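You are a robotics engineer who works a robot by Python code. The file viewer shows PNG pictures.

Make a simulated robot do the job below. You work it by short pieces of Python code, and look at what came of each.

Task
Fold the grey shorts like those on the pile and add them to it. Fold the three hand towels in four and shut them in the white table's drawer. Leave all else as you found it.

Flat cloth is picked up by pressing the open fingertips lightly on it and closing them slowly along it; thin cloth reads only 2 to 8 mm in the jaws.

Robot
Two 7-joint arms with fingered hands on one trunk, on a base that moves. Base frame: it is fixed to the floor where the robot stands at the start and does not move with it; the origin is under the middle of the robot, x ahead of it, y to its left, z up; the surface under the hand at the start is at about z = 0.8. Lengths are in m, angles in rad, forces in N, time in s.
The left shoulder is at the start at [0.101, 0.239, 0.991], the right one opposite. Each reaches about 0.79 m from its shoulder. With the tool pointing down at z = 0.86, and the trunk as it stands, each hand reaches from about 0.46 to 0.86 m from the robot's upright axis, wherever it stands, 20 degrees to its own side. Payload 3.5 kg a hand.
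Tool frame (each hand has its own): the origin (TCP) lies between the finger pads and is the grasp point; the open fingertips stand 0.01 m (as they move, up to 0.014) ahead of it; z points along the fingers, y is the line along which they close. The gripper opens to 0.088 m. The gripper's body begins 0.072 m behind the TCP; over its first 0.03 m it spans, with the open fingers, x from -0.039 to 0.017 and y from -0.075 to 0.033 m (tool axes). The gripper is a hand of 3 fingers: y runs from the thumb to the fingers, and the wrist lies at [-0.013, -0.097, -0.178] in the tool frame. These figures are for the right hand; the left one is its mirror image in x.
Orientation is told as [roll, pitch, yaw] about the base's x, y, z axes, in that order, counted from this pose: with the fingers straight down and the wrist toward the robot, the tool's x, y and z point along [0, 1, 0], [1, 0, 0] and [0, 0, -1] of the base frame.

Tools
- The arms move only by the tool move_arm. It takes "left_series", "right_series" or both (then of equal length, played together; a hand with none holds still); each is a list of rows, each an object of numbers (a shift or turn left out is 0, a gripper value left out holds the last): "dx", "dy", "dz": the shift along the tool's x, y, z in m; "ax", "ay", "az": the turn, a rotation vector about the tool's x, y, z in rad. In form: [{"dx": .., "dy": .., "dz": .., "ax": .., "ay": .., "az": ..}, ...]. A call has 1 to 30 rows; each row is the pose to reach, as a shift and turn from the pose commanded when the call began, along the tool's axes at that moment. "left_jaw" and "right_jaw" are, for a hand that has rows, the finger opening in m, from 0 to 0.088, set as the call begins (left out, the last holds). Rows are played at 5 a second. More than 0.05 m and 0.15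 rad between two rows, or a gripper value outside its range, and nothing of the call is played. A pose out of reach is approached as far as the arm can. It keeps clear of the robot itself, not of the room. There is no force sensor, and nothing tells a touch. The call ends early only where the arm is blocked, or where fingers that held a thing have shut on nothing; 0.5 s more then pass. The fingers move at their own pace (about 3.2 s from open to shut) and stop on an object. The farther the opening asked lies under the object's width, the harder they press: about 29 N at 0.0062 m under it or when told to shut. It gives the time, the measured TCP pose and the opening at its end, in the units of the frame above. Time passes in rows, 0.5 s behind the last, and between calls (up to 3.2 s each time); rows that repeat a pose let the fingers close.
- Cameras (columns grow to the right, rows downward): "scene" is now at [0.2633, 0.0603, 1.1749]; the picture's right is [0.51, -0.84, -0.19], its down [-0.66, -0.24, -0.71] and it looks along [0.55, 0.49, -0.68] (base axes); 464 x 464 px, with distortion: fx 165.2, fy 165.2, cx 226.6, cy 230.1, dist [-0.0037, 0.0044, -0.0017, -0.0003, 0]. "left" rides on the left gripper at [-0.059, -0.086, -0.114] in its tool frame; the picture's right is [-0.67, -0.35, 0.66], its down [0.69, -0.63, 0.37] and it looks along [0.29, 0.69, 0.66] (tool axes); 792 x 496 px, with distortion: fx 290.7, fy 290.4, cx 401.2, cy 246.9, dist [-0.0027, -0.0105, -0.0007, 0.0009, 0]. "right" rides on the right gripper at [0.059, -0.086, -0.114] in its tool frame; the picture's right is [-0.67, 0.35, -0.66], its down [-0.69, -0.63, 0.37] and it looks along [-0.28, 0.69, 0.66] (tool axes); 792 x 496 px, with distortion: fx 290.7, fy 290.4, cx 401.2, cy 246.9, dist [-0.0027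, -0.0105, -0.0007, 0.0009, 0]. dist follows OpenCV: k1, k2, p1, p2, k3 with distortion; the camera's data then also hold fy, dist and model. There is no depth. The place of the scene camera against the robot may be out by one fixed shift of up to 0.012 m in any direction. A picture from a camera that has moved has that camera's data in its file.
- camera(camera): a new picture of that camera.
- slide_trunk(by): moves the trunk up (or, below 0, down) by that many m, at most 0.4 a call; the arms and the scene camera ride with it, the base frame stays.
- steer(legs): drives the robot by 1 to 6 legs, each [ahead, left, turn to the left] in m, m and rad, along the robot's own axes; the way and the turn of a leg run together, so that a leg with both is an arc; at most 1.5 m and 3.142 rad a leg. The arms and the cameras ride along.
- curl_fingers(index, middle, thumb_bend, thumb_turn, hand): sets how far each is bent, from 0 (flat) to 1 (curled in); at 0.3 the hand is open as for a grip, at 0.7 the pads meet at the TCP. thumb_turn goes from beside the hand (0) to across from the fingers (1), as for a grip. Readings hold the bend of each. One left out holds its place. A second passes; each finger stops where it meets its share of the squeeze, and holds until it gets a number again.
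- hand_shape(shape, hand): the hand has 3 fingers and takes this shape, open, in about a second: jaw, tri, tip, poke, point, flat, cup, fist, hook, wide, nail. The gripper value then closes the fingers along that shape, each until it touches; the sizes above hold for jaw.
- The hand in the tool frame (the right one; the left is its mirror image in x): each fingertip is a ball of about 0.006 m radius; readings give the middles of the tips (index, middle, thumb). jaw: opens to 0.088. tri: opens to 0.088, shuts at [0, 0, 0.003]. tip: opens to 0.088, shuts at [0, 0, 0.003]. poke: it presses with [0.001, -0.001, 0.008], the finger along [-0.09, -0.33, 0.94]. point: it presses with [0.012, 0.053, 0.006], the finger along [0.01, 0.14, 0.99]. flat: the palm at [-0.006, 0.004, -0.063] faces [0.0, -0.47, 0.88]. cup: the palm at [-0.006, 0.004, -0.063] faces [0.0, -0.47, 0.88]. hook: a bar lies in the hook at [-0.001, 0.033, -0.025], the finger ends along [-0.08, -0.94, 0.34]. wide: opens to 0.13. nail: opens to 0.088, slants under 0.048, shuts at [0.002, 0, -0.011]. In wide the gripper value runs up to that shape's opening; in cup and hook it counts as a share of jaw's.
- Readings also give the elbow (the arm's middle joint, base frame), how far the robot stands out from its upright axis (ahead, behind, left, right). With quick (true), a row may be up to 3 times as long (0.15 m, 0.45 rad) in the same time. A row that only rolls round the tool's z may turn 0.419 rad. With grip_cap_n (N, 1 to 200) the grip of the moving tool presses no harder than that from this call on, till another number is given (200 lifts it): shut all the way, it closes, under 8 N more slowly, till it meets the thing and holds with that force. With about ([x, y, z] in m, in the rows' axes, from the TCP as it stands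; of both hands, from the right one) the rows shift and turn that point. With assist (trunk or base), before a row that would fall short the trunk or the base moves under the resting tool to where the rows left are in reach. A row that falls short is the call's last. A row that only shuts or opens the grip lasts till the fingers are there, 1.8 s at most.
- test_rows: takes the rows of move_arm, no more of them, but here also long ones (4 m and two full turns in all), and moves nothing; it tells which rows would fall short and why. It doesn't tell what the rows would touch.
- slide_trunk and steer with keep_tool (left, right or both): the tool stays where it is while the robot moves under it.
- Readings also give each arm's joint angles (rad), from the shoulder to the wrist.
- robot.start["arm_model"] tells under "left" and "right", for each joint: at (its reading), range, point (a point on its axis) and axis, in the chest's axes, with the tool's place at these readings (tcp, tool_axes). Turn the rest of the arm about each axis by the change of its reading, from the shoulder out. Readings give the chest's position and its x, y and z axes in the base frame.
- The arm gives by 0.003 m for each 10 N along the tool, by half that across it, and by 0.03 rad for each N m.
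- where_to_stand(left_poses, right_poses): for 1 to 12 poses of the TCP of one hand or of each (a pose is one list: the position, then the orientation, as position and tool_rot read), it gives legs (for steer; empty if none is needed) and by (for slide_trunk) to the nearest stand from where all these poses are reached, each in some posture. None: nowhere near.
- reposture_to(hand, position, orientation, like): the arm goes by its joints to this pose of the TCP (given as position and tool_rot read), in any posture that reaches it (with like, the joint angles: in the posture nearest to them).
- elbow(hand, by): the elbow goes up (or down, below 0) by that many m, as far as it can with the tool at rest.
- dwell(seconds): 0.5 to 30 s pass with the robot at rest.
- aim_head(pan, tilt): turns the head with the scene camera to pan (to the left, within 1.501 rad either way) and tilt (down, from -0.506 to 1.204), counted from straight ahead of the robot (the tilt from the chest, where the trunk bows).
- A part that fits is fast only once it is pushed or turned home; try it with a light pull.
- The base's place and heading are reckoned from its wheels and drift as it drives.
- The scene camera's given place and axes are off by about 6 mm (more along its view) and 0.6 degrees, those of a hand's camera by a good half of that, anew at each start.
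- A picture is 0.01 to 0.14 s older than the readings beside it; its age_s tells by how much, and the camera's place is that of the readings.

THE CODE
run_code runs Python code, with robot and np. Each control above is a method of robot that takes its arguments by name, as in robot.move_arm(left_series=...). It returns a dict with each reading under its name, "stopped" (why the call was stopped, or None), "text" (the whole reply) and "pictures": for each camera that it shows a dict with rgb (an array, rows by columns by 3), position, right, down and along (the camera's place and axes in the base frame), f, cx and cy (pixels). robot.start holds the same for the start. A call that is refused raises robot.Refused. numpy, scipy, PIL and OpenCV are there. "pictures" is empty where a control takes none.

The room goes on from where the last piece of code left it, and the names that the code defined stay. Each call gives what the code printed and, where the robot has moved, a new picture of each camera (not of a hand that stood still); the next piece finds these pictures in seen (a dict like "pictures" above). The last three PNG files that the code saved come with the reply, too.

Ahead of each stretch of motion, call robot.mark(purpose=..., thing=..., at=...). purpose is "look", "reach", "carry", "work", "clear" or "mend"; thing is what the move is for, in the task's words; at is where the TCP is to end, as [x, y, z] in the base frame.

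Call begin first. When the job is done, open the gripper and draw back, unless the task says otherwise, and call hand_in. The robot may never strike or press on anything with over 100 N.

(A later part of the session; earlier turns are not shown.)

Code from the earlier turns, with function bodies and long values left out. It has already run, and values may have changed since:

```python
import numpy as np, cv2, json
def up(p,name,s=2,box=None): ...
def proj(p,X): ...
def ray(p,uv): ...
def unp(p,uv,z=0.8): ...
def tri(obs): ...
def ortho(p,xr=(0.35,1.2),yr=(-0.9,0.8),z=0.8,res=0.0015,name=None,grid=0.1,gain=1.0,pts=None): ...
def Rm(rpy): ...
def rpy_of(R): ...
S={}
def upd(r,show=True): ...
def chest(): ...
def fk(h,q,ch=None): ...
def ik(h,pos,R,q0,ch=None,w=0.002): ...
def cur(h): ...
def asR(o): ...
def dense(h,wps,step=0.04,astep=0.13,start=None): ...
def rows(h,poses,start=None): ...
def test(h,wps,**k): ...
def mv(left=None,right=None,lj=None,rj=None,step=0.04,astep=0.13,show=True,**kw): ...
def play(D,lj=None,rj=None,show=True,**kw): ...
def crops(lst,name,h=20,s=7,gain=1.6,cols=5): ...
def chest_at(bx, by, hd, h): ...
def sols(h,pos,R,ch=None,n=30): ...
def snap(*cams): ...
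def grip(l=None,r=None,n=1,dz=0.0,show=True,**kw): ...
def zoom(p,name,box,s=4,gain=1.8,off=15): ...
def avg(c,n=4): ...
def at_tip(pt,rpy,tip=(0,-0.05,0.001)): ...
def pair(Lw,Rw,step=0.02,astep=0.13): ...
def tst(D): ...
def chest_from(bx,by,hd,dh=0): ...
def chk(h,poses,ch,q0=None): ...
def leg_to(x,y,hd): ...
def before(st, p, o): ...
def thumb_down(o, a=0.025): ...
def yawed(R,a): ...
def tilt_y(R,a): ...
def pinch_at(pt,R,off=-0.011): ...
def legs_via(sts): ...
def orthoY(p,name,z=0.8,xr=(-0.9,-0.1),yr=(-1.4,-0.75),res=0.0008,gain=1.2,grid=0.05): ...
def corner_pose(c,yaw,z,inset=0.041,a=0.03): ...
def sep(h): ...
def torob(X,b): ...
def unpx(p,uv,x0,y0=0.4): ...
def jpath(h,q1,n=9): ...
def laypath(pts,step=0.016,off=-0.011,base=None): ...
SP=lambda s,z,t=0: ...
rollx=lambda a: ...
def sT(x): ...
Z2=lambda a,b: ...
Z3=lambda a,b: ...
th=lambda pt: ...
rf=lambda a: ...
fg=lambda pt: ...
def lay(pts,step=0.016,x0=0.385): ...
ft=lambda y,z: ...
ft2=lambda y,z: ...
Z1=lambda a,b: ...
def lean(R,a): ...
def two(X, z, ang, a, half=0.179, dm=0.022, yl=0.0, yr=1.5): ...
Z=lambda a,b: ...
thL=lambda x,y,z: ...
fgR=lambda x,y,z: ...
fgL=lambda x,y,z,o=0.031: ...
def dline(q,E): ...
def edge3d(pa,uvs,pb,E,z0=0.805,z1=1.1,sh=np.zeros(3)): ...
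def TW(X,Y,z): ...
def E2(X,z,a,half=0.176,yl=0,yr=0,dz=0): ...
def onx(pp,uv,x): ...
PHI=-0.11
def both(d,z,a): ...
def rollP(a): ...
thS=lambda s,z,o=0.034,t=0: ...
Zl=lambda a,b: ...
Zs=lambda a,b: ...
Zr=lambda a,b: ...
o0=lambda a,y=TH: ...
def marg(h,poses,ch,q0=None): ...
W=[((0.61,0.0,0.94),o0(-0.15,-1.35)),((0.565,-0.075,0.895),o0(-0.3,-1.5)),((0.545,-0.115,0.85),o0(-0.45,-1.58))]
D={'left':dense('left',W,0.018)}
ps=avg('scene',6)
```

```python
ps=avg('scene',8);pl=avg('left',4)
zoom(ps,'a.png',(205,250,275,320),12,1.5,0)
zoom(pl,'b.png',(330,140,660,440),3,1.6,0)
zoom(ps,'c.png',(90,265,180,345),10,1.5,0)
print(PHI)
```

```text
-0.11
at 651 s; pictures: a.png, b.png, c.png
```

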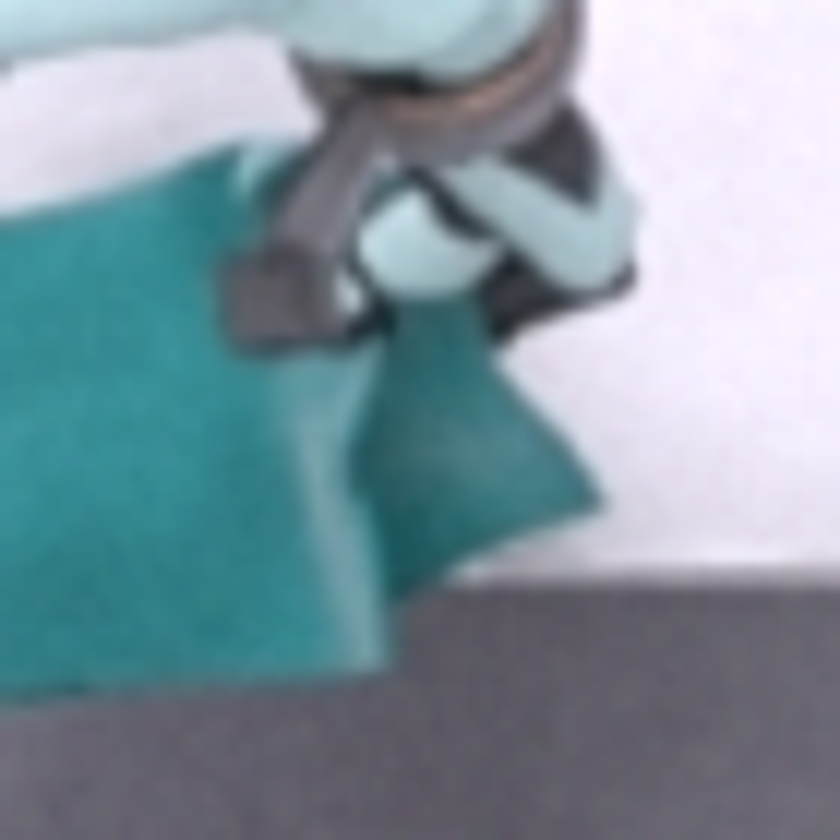

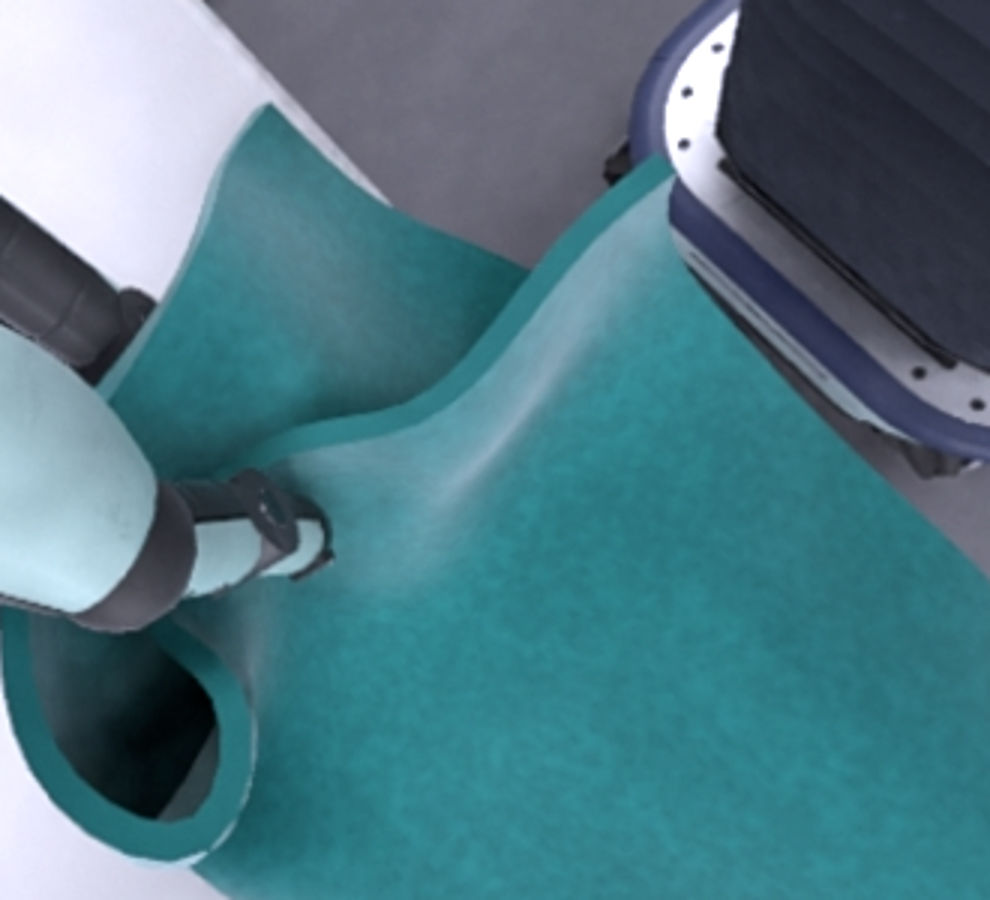

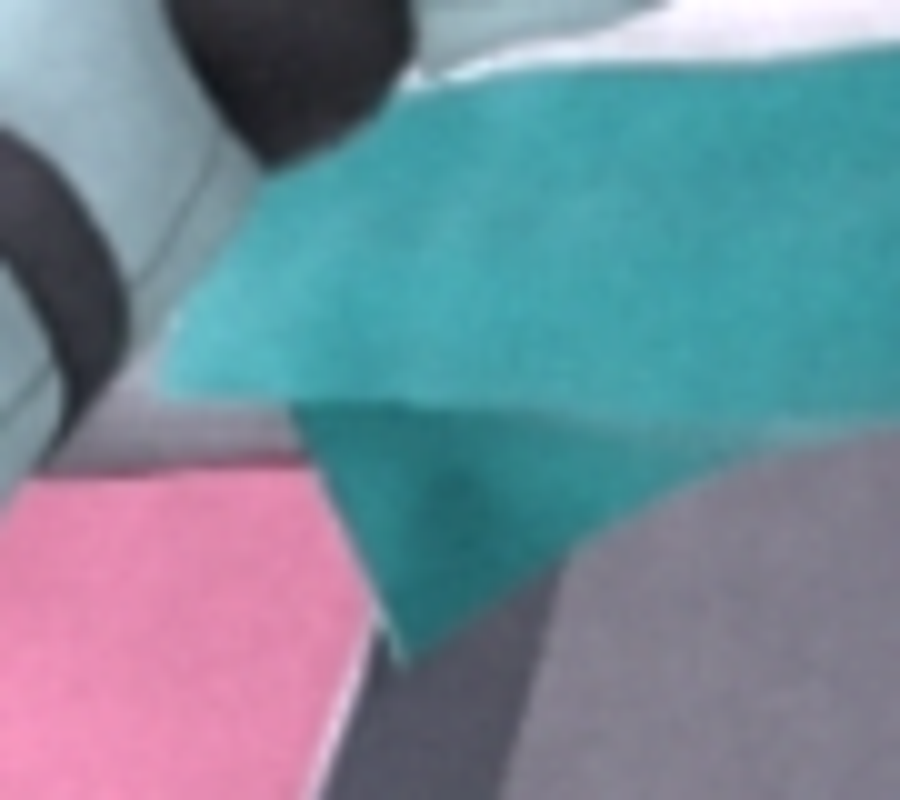

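```python
print('C',tri([(pl,(551.7,193.3)),(ps,(237.3,305.7))]))
print('B',tri([(pl,(420,175)),(ps,(255.3,291.9))]))
print('Cmid',tri([(pl,(470,277)),(ps,(234.2,288.5))]))
print('cross',tri([(pl,(507,229)),(ps,(237.5,300.5))]))
print('D',unp(ps,(106,304),0.803),'A',unp(ps,(130.5,331),0.775))
print(pl['position'],ps['position'])
for uv in [(600,260),(660,332),(720,395),(790,470)]: print(uv,unp(pl,uv,0.815).round(3),unp(pl,uv,0.80).round(3))
```

```text
C (array([ 0.4598, -0.1046,  0.839 ]), [0.0025, 0.0025])
B (array([ 0.4956, -0.1598,  0.847 ]), [0.0012, 0.0012])
Cmid (array([ 0.5152, -0.1008,  0.8307]), [0.0044, 0.0044])
cross (array([ 0.4844, -0.11  ,  0.8077]), [0.0041, 0.0041])
D [[0.4884 0.308  0.803 ]] A [[0.4159 0.2204 0.775 ]]
[ 0.4852 -0.0845  0.9897] [ 0.3233 -0.0664  1.3513]
(600, 260) [[ 0.465 -0.07   0.815]] [[ 0.464 -0.069  0.8  ]]
(660, 332) [[ 0.471 -0.03   0.815]] [[ 0.47  -0.025  0.8  ]]
(720, 395) [[0.473 0.003 0.815]] [[0.472 0.01  0.8  ]]
(790, 470) [[0.474 0.042 0.815]] [[0.473 0.052 0.8  ]]
at 651 s; pictures: none, as the robot has not moved
```

```python
robot.mark(purpose='clear',thing='teal hand towel',at=[0.55,-0.19,0.90])
oR=o0(-0.58,-1.6)
D={'left':dense('left',[((0.545,-0.12,0.834),oR,0.01)])}
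play(D,show=False)
D={'left':[(np.array([0.545,-0.12,0.836]),oR)]*4+dense('left',[((0.545,-0.175,0.848),oR,0.012),((0.55,-0.195,0.90),o0(-0.35,-1.5),0.025)],start=(np.array([0.545,-0.12,0.836]),oR))}
if tst(D): play(D,lj=0.042)
ps=avg('scene',6)
ortho(ps,(0.40,0.85),(-0.25,0.5),0.808,0.00075,'a.png',grid=0.05,gain=1.4)
```

```text
t 655.4 stopped None
  left [0.5498, -0.1946, 0.8994] [-0.003, 0.353, -1.503] gap 0.043 q [1.279, 0.141, -1.03, 1.538, 1.674, -1.836, 0.599] elb [0.518, 0.117, 1.046]
  right [0.6588, -0.3328, 0.9798] [-0.003, 0.0, 0.902] gap 0.0497 q [0.932, 1.349, -0.71, 1.874, 1.995, -1.189, 0.052] elb [0.363, -0.569, 1.142]
  base [0.1731, -0.061, -0.034] trunk [-0.239, 0.216] chest [0.1829, -0.0618, 1.162] [0.9913, -0.0341, -0.1273] out [0.54, 0.26, 0.3, 0.57]
at 655 s; pictures: scene, left, a.png
```

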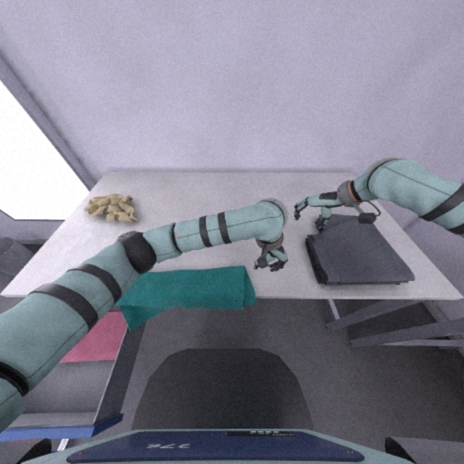

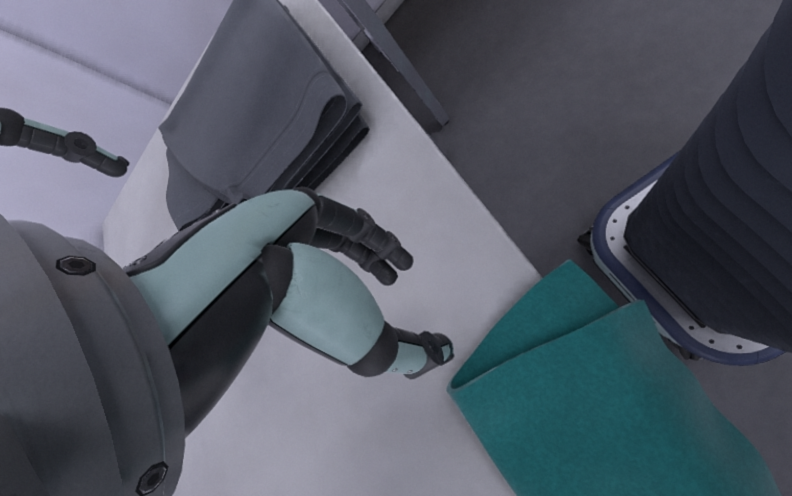

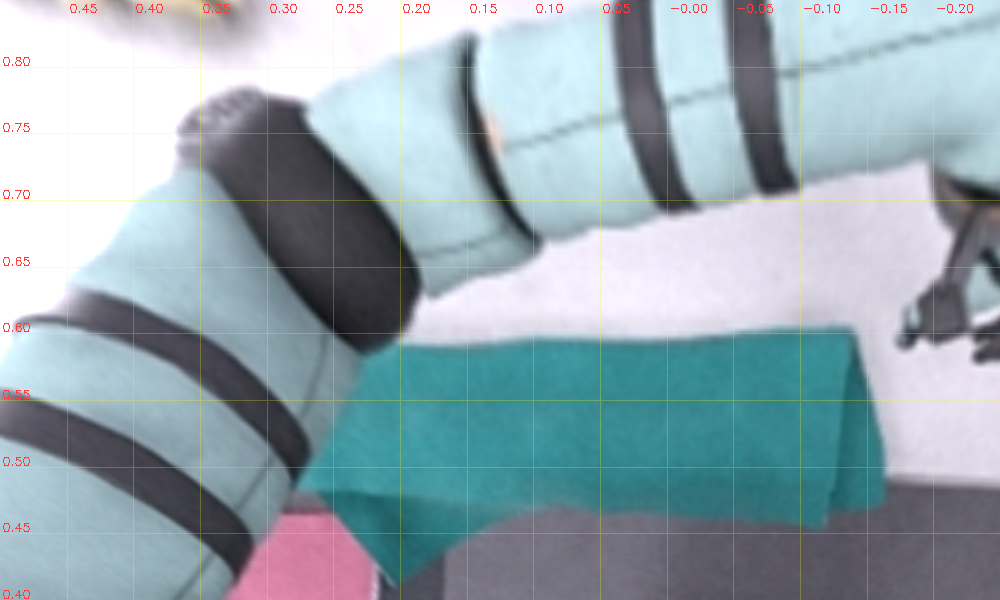

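```python
for (bx,by) in [(0.03,-0.02),(0.06,-0.02)]:
  ch=chest_from(bx,by,-0.034,0);print(bx,ch[0].round(3))
  for yr in (0.15,0.35):
    print(' R',yr,marg('right',[((0.52,-0.25,0.95),o0(0.4,0.6)),((0.44,-0.13,0.86),o0(0.9,yr)),((0.47,-0.10,0.80),o0(1.0,yr))],ch))
  for yl in (-0.2,-0.4):
    print(' L',yl,marg('left',[((0.48,-0.05,0.93),o0(0,-1.3)),((0.50,0.12,0.93),o0(0.4,-0.9)),((0.47,0.27,0.87),o0(0.8,yl)),((0.50,0.29,0.80),o0(1.0,yl))],ch))
```

```text
0.03 [ 0.04  -0.021  1.162]
 R 0.15 (0.26, 0.0, array([-0.22, -0.14, -0.34,  1.76,  0.06,  0.2 , -0.39]), array([-0.  , -0.21,  0.87]))
 R 0.35 (0.37, 0.0, array([-0.11,  0.12, -0.43,  1.78,  0.21,  0.15, -0.28]), array([ 0.02, -0.29,  0.86]))
 L -0.2 (0.28, 0.0, array([-0.03, -0.12,  0.55,  1.71,  1.95, -0.87, -1.5 ]), array([0.06, 0.2 , 0.86]))
 L -0.4 (0.4, 0.0, array([-0.02,  0.94, -0.49,  1.61,  0.62,  0.67, -0.15]), array([0.09, 0.45, 0.97]))
0.06 [ 0.07  -0.021  1.162]
 R 0.15 (0.3, 0.0, array([ 0.09,  0.44, -0.94,  1.84, -1.3 , -0.96,  2.04]), array([ 0.11, -0.37,  0.87]))
 R 0.35 (0.3, 0.0, array([-0.2 ,  0.14, -0.46,  1.84,  0.21,  0.18, -0.31]), array([ 0.02, -0.29,  0.86]))
 L -0.2 (0.27, 0.0, array([-0.13, -0.13,  0.53,  1.78,  2.  , -0.88, -1.51]), array([0.06, 0.19, 0.86]))
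 L -0.4 (0.29, 0.0, array([-0.14,  0.92, -0.42,  1.68,  0.55,  0.66, -0.14]), array([0.09, 0.45, 0.97]))
at 655 s; pictures: none, as the robot has not moved
```

```python
robot.mark(purpose='reach',thing='teal hand towel',at=[0.50,0.29,0.80])
b=S['robot x, y, heading'];d=np.array([0.045-b[0],-0.025-b[1]]);c,s=np.cos(b[2]),np.sin(b[2])
upd(robot.steer(legs=[[c*d[0]+s*d[1],-s*d[0]+c*d[1],0.0]]))
oGL=o0(1.0,-0.35);oGR=o0(1.0,0.22)
Lw=[((0.47,-0.02,0.93),o0(0.0,-1.25)),((0.48,0.15,0.93),o0(0.45,-0.8)),((0.46,0.29,0.87),o0(0.9,-0.4)),((0.455,0.305,0.825),oGL)]
Rw=[((0.52,-0.28,0.96),o0(0.2,0.75)),((0.48,-0.22,0.93),o0(0.5,0.55)),((0.43,-0.13,0.87),o0(0.9,0.3)),((0.425,-0.108,0.825),oGR)]
D=pair(Lw,Rw,0.035)
print(len(D['left']),tst(D))
```

```text
t 657.3 stopped None
  left [0.423, -0.1582, 0.8993] [-0.003, 0.353, -1.501] gap 0.043 q [1.279, 0.141, -1.028, 1.534, 1.674, -1.836, 0.597] elb [0.391, 0.153, 1.046]
  right [0.532, -0.2965, 0.9797] [-0.003, 0.0, 0.902] gap 0.0497 q [0.932, 1.349, -0.71, 1.873, 1.995, -1.19, 0.052] elb [0.237, -0.533, 1.142]
  base [0.0451, -0.022, -0.033] trunk [-0.239, 0.216] chest [0.0554, -0.0256, 1.162] [0.9914, -0.0333, -0.1269] out [0.54, 0.26, 0.3, 0.57]
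17 True
at 657 s; pictures: scene, right, left
```

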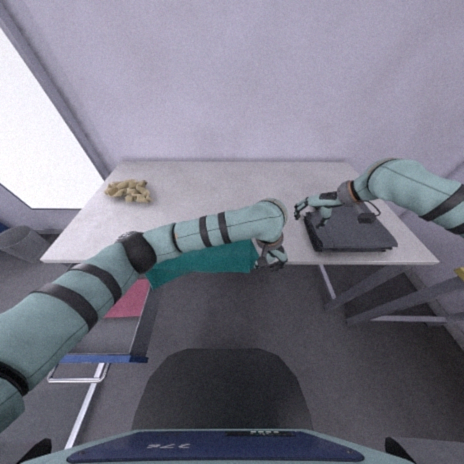

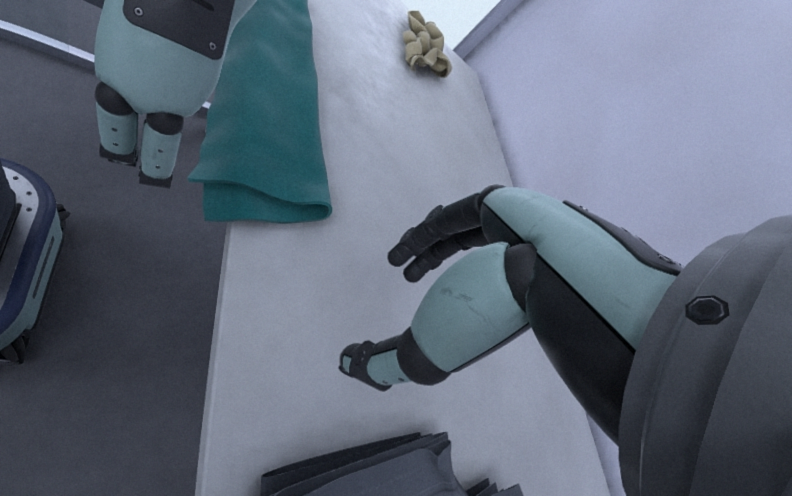

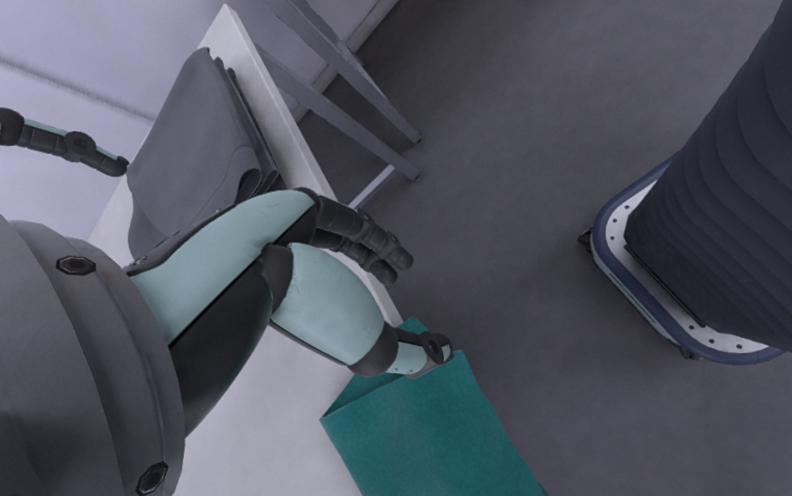

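```python
pl=avg('left',3);pr=avg('right',3)
print('C',tri([(pl,(462,350)),(pr,(189,179))]),'B',tri([(pl,(413,318)),(pr,(205,220))]),'tube',tri([(pl,(321,419)),(pr,(331,211))]))
zoom(pr,'c.png',(150,120,350,250),5,1.6,0)
play(D,lj=0.055,rj=0.055)
pl2=avg('left',3);pr2=avg('right',3);ps=avg('scene',6)
zoom(pl2,'a.png',(330,140,792,440),2.2,1.5,0)
zoom(pr2,'b.png',(130,140,500,440),2.7,1.5,0)
```

```text
C (array([ 0.4562, -0.1269,  0.7852]), [0.0025, 0.0025]) B (array([ 0.4744, -0.1729,  0.7939]), [0.0041, 0.0041]) tube (array([ 0.5959, -0.1441,  0.8212]), [0.0033, 0.0033])
t 662.3 stopped None
  left [0.4551, 0.3046, 0.8249] [-0.003, -1.002, -0.347] gap 0.0545 q [-0.291, 0.211, 0.339, 1.841, 2.297, -0.782, -1.539] elb [0.002, 0.29, 0.881]
  right [0.4257, -0.1075, 0.8256] [0.0, -1.0, 0.222] gap 0.0531 q [-0.237, 0.262, -0.644, 2.0, -1.709, -0.436, 1.918] elb [-0.007, -0.323, 0.875]
  base [0.0453, -0.0221, -0.033] trunk [-0.239, 0.216] chest [0.0532, -0.0233, 1.1617] [0.9916, -0.0335, -0.1251] out [0.43, 0.26, 0.47, 0.37]
at 662 s; pictures: scene, right, left, c.png, a.png, b.png
```

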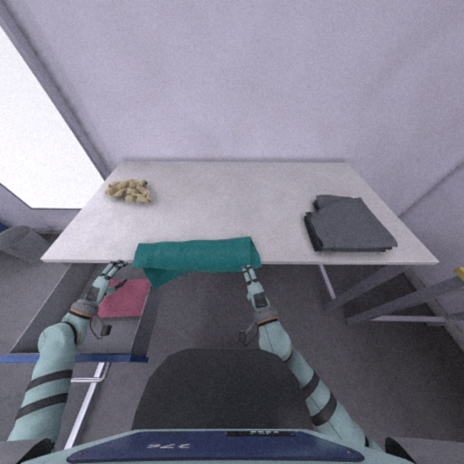

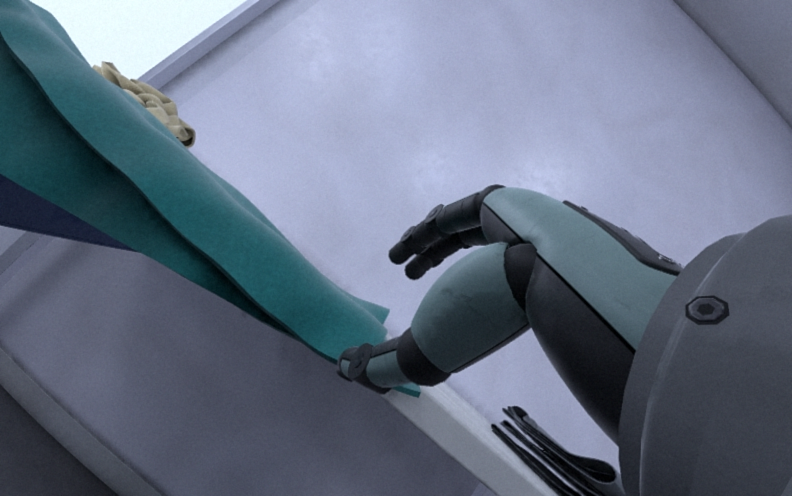

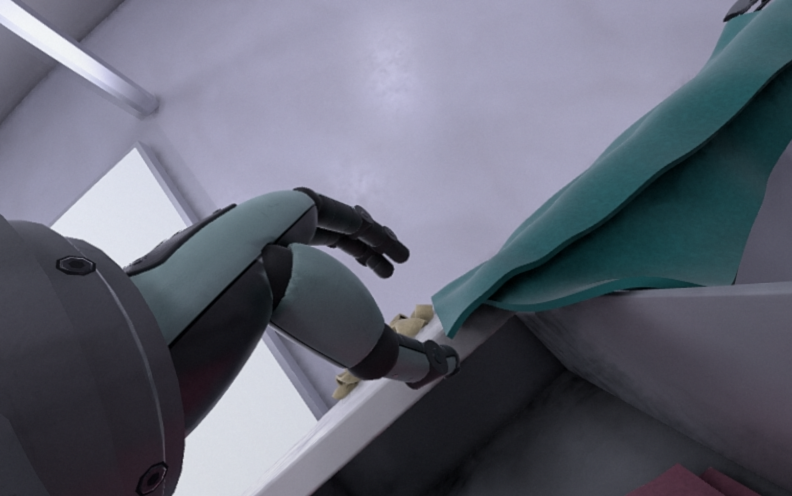

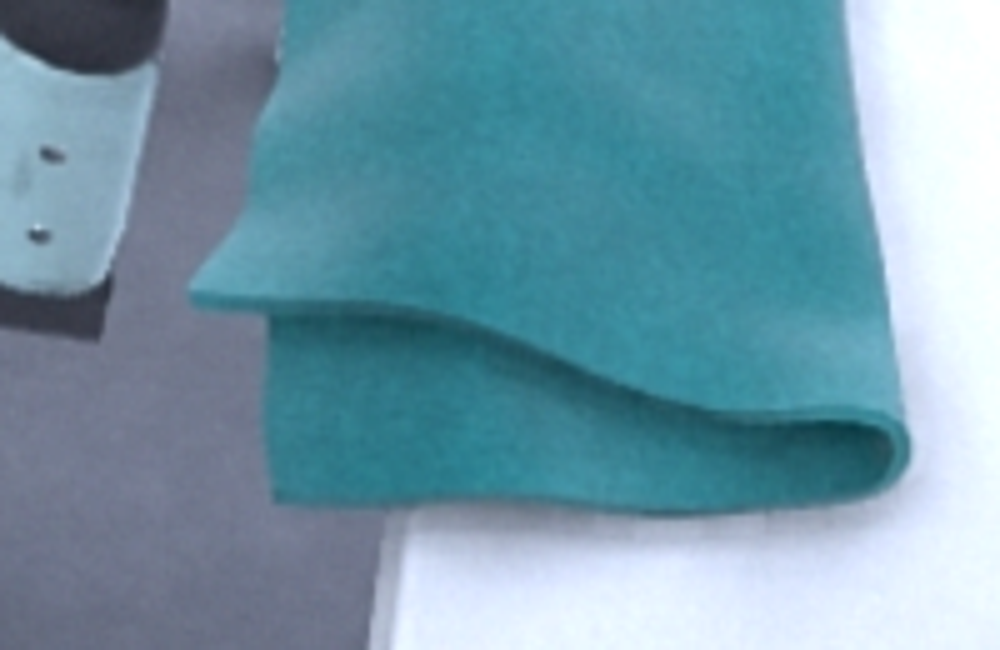

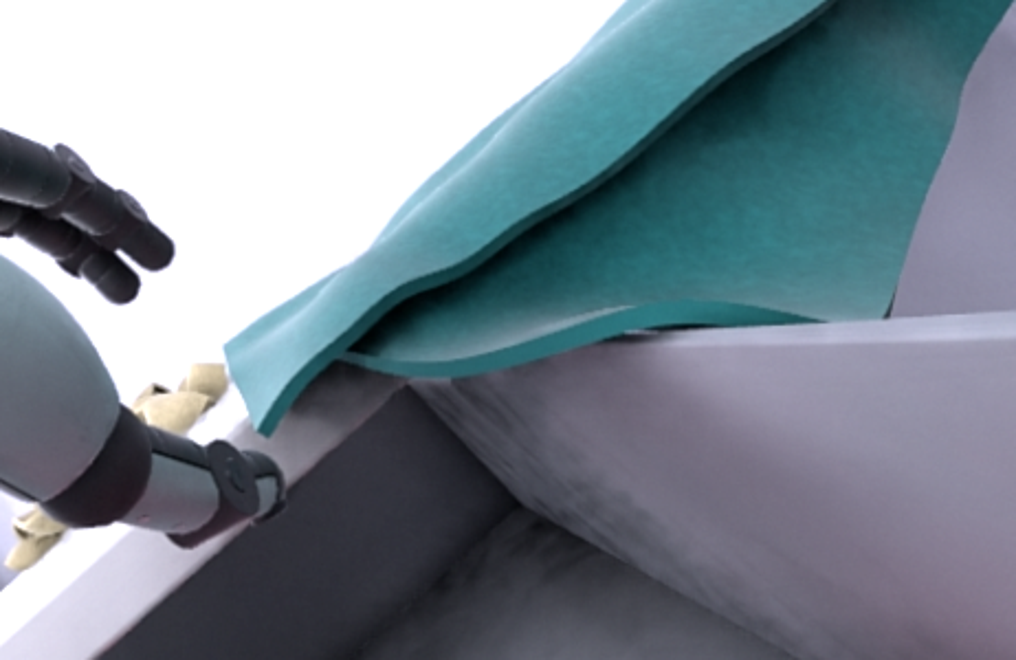

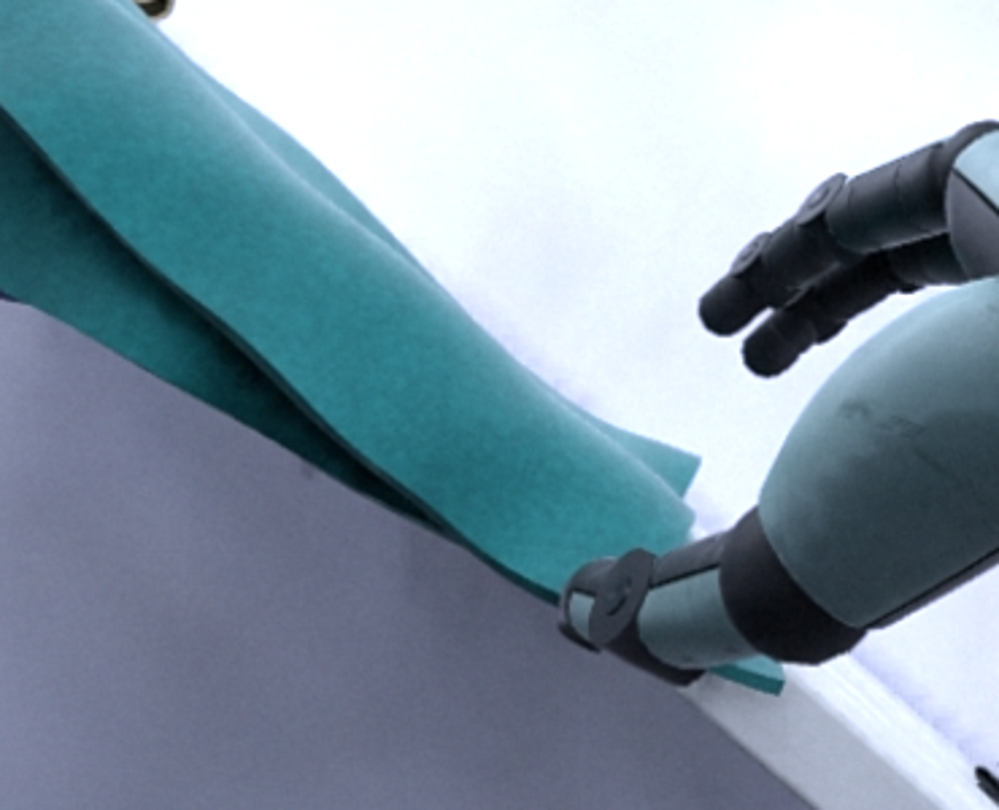

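```python
zoom(ps,'c.png',(120,230,180,295),12,1.5,0)
print('D',tri([(pl2,(450,337)),(ps,(134,263))]),unp(pl2,(450,337),0.795))
print('L4 cross',unp(pl2,(483,302),0.80))
def thumb_pose(h,pt,R):
    t=np.array(S[h+'_fingertips'])[2];return (np.array(pt)-R@t,R)
print(S['left_fingertips'],S['right_fingertips'])
for uv in [(337,362),(320,352),(300,340),(285,327)]:
    print(uv,[unp(pr2,uv,z)[0].round(3) for z in (0.783,0.787)])
print(pr2['position'],proj(pr2,np.array([[0.456,-0.127,0.785],[0.474,-0.173,0.794]])))
```

```text
D (array([0.5051, 0.3061, 0.7954]), [0.0017, 0.0017]) [[0.5002 0.3045 0.795 ]]
L4 cross [[0.4729 0.2769 0.8   ]]
[[-0.0049, 0.033, 0.0036], [0.0088, 0.0323, 0.0028], [-0.0003, -0.0341, 0.0033]] [[0.0044, 0.0331, 0.003], [-0.0093, 0.0335, 0.003], [-0.0002, -0.0343, 0.0022]]
(337, 362) [array([ 0.44 , -0.109,  0.783]), array([ 0.419, -0.106,  0.787])]
(320, 352) [array([ 0.431, -0.098,  0.783]), array([ 0.411, -0.096,  0.787])]
(300, 340) [array([ 0.422, -0.086,  0.783]), array([ 0.404, -0.085,  0.787])]
(285, 327) [array([ 0.422, -0.077,  0.783]), array([ 0.404, -0.077,  0.787])]
[ 0.2739 -0.0813  0.8147] [[361.90317323 371.52253715]
 [419.46666519 396.55676994]]
at 662 s; pictures: c.png
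```

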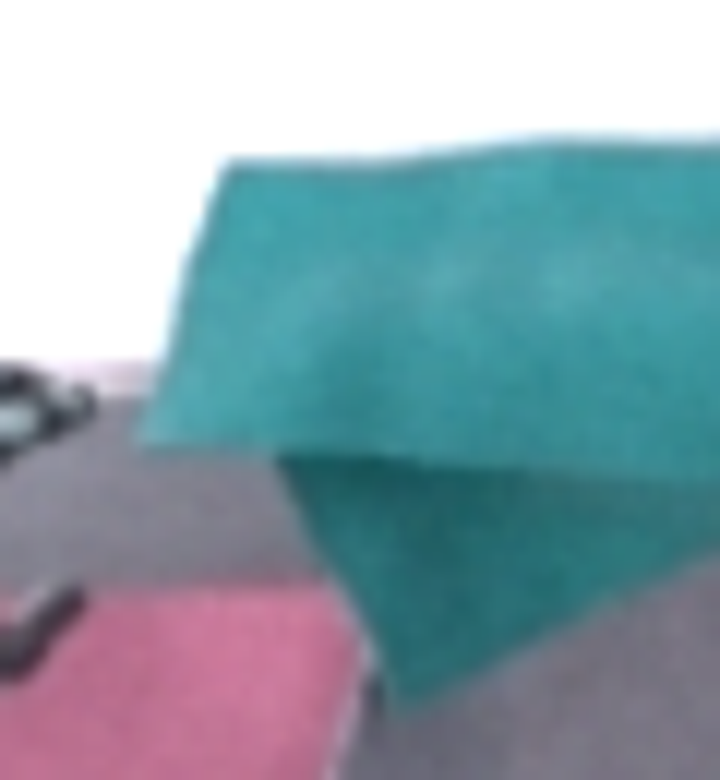

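```python
Dp=tri([(pl2,(450,337)),(ps,(131.5,266.8))]);print(Dp)
dx=Dp[0][0]
Lw=[thumb_pose('left',(dx-0.025,0.296,0.778),oGL),thumb_pose('left',(dx+0.006,0.288,0.778),oGL)+(0.01,),thumb_pose('left',(dx+0.007,0.288,0.806),oGL)+(0.007,)]
Rw=[thumb_pose('right',(0.432,-0.118,0.768),oGR),thumb_pose('right',(0.463,-0.113,0.768),oGR),thumb_pose('right',(0.462,-0.113,0.802),oGR)]
D=pair(Lw,Rw,0.02)
print(len(D['left']),[w[0].round(3) for w in Lw])
if tst(D): play(D)
pl2=avg('left',3);pr2=avg('right',3);ps=avg('scene',6)
zoom(pl2,'a.png',(330,180,660,440),3,1.7,0)
zoom(pr2,'b.png',(170,180,500,440),3,1.7,0)
```

```text
(array([0.4877, 0.3069, 0.798 ]), [0.0032, 0.0032])
11 [array([0.478, 0.291, 0.808]), array([0.509, 0.283, 0.808]), array([0.51 , 0.283, 0.836])]
t 664.7 stopped None
  left [0.5099, 0.2826, 0.8358] [-0.003, -1.0, -0.347] gap 0.0545 q [-0.159, 0.262, 0.248, 1.803, 2.169, -0.625, -1.501] elb [0.044, 0.302, 0.874]
  right [0.4785, -0.1097, 0.8316] [-0.002, -1.0, 0.222] gap 0.0531 q [-0.099, 0.22, -0.574, 1.922, -1.517, -0.38, 1.752] elb [0.038, -0.315, 0.864]
  base [0.0453, -0.0221, -0.033] trunk [-0.239, 0.216] chest [0.0534, -0.0232, 1.1625] [0.9916, -0.0335, -0.1246] out [0.48, 0.26, 0.45, 0.36]
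at 665 s; pictures: scene, right, left, a.png, b.png
```

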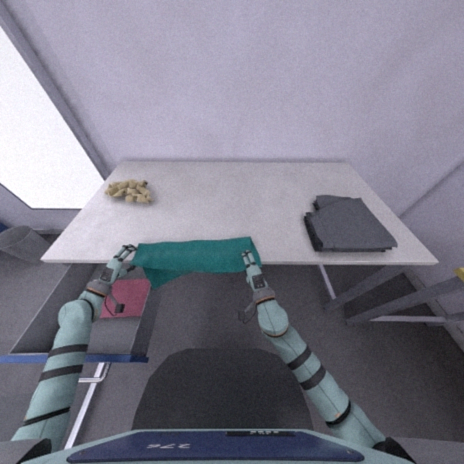

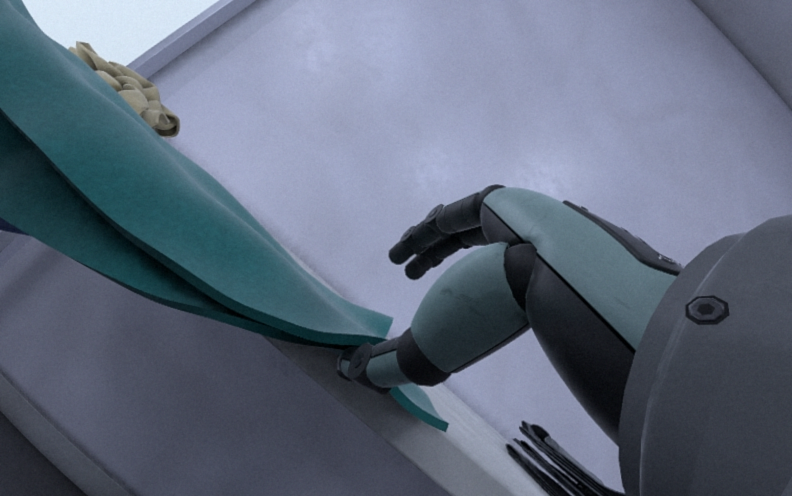

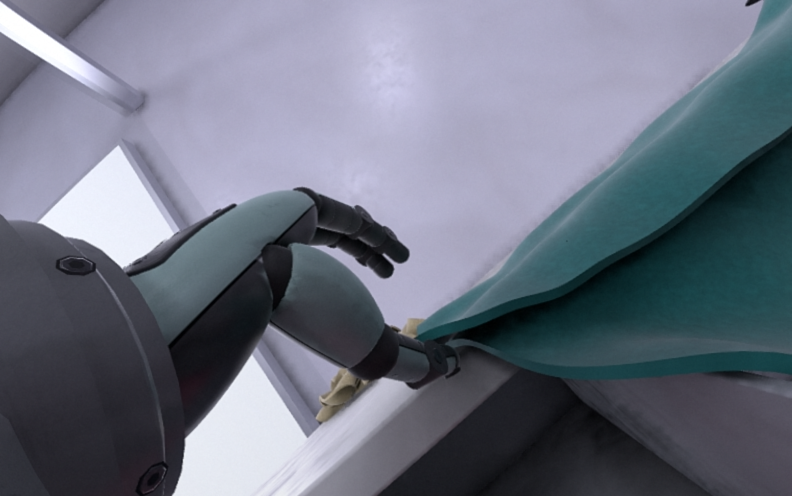

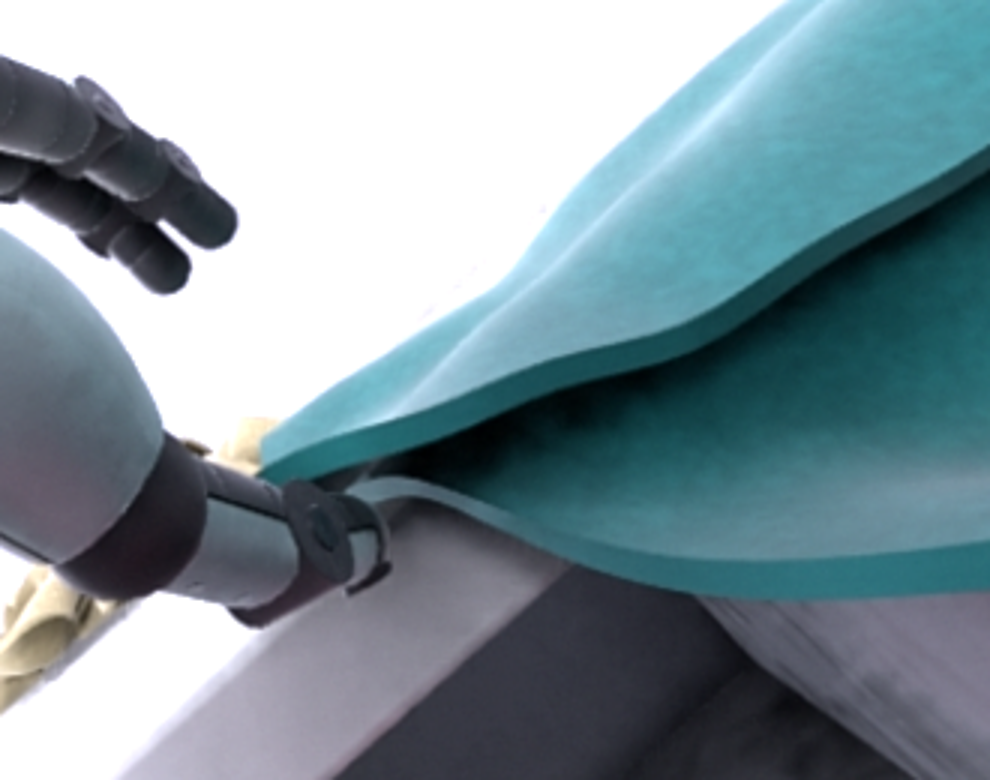

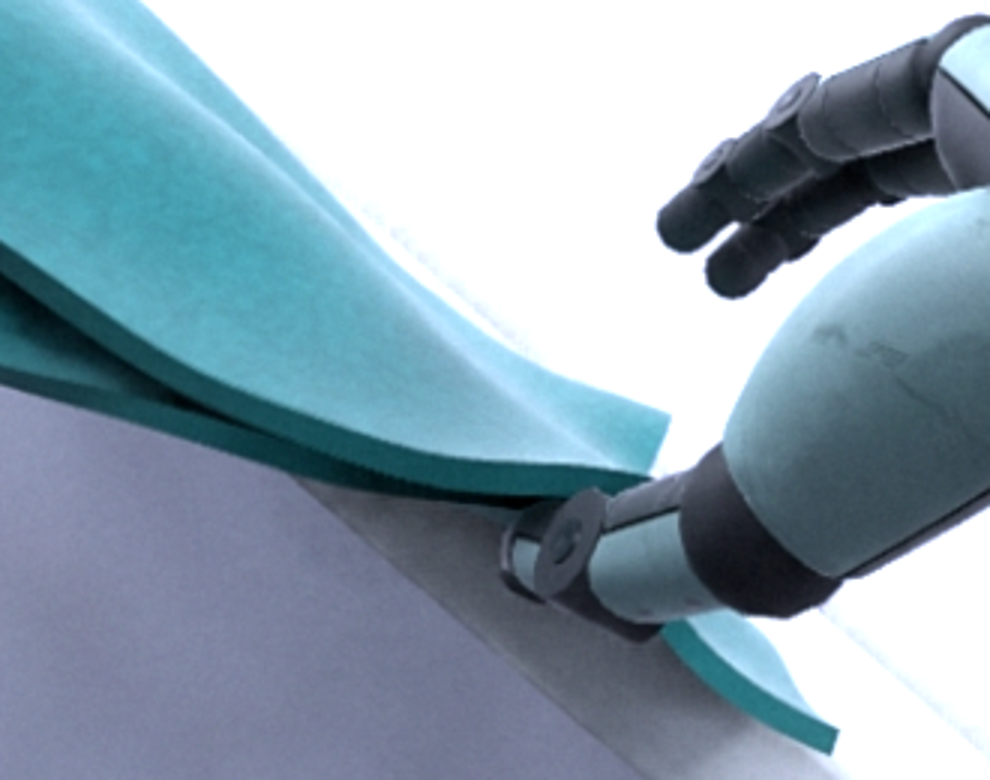

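```python
Lw=[thumb_pose('left',(dx+0.014,0.285,0.815),oGL)+(0.005,)]
Rw=[thumb_pose('right',(0.461,-0.111,0.822),oGR)]
D=pair(Lw,Rw,0.005)
play(D,show=False)
pl2=avg('left',3);pr2=avg('right',3)
zoom(pl2,'a.png',(330,180,660,440),3,1.7,0)
zoom(pr2,'b.png',(170,180,500,440),3,1.7,0)
```

```text
at 667 s; pictures: scene, right, left, a.png, b.png
```

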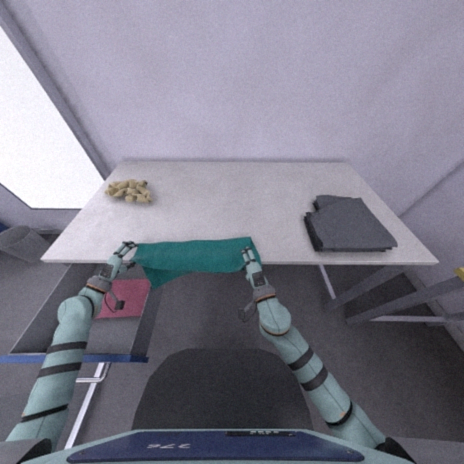

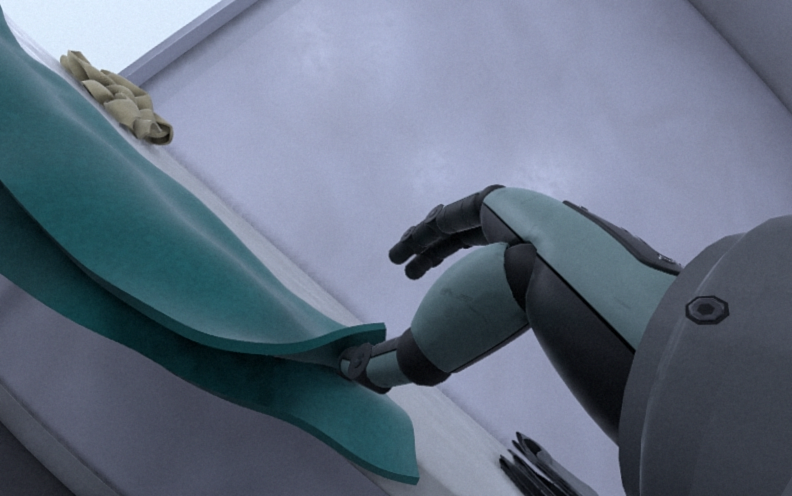

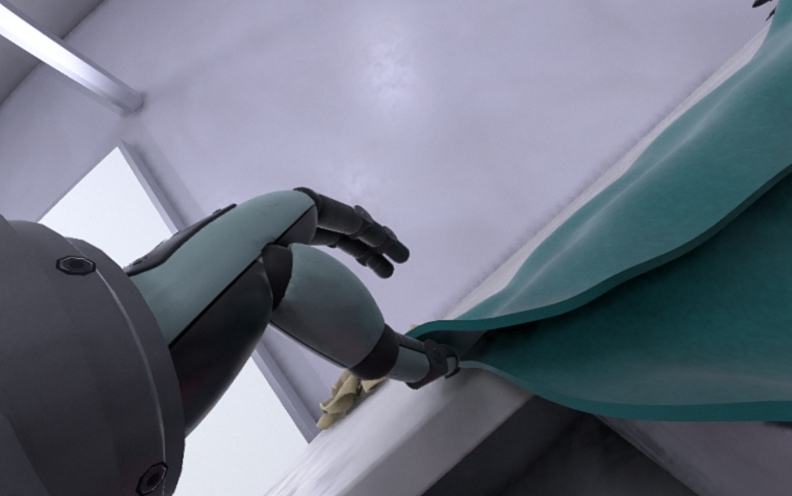

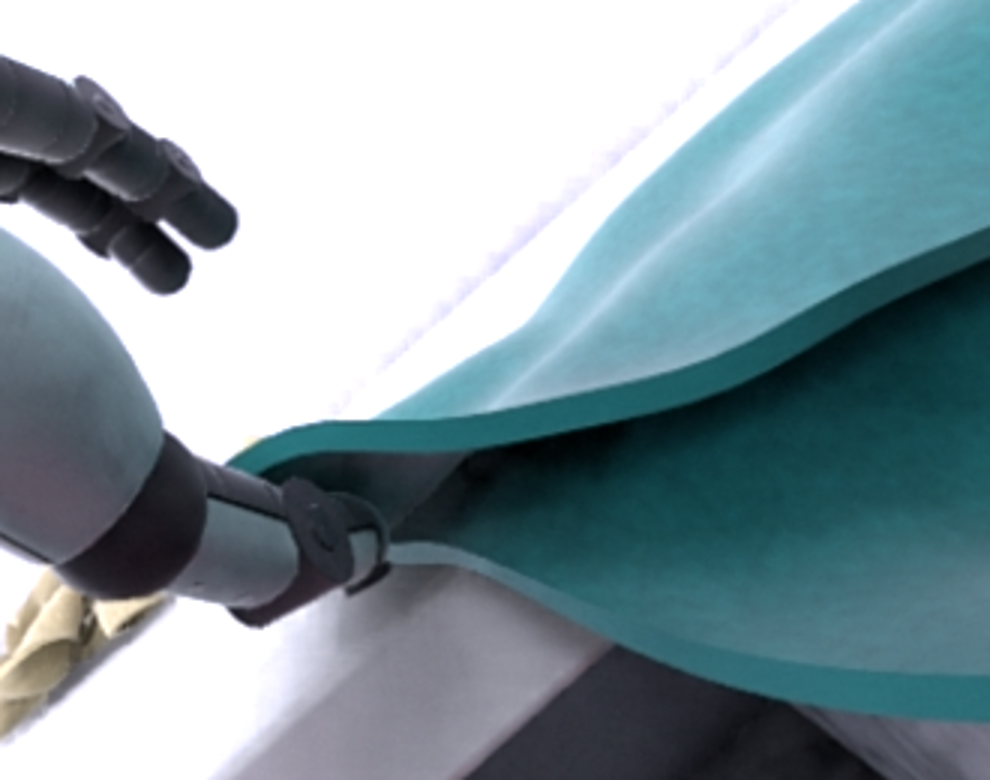

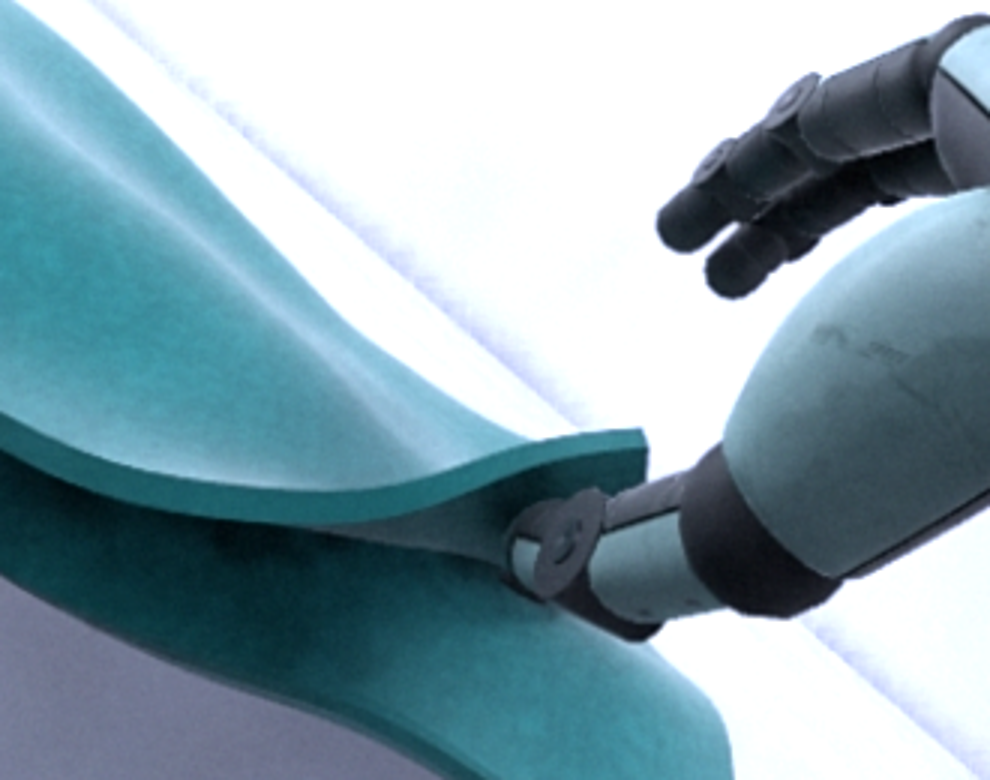

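```python
pL=cur('left')[0];pR=cur('right')[0]
D=pair([(pL+[-0.001,0.0,-0.014],oGL)],[(pR+[0.0,0.003,-0.016],oGR)],0.0016)
print(len(D['left']))
play(D,lj=0.0,rj=0.0)
print(sep('left'),sep('right'),np.linalg.norm(cur('left')[0]-cur('right')[0]))
pl2=avg('left',3);pr2=avg('right',3)
zoom(pl2,'a.png',(330,180,660,440),3,1.7,0)
zoom(pr2,'b.png',(170,180,500,440),3,1.7,0)
```

```text
11
t 669.9 stopped None
  left [0.5157, 0.2805, 0.8313] [0.01, -0.997, -0.36] gap 0.0 q [-0.14, 0.251, 0.248, 1.78, 2.162, -0.63, -1.513] elb [0.05, 0.299, 0.872]
  right [0.4768, -0.1037, 0.8365] [0.0, -1.0, 0.222] gap 0.0 q [-0.098, 0.215, -0.59, 1.937, -1.464, -0.394, 1.696] elb [0.038, -0.313, 0.863]
  base [0.0453, -0.0221, -0.033] trunk [-0.239, 0.216] chest [0.0536, -0.0232, 1.1621] [0.9916, -0.0336, -0.1251] out [0.48, 0.26, 0.45, 0.35]
(0.0135, -0.0034) (0.009, -0.0028) 0.3861992879330567
at 670 s; pictures: scene, right, left, a.png, b.png
```

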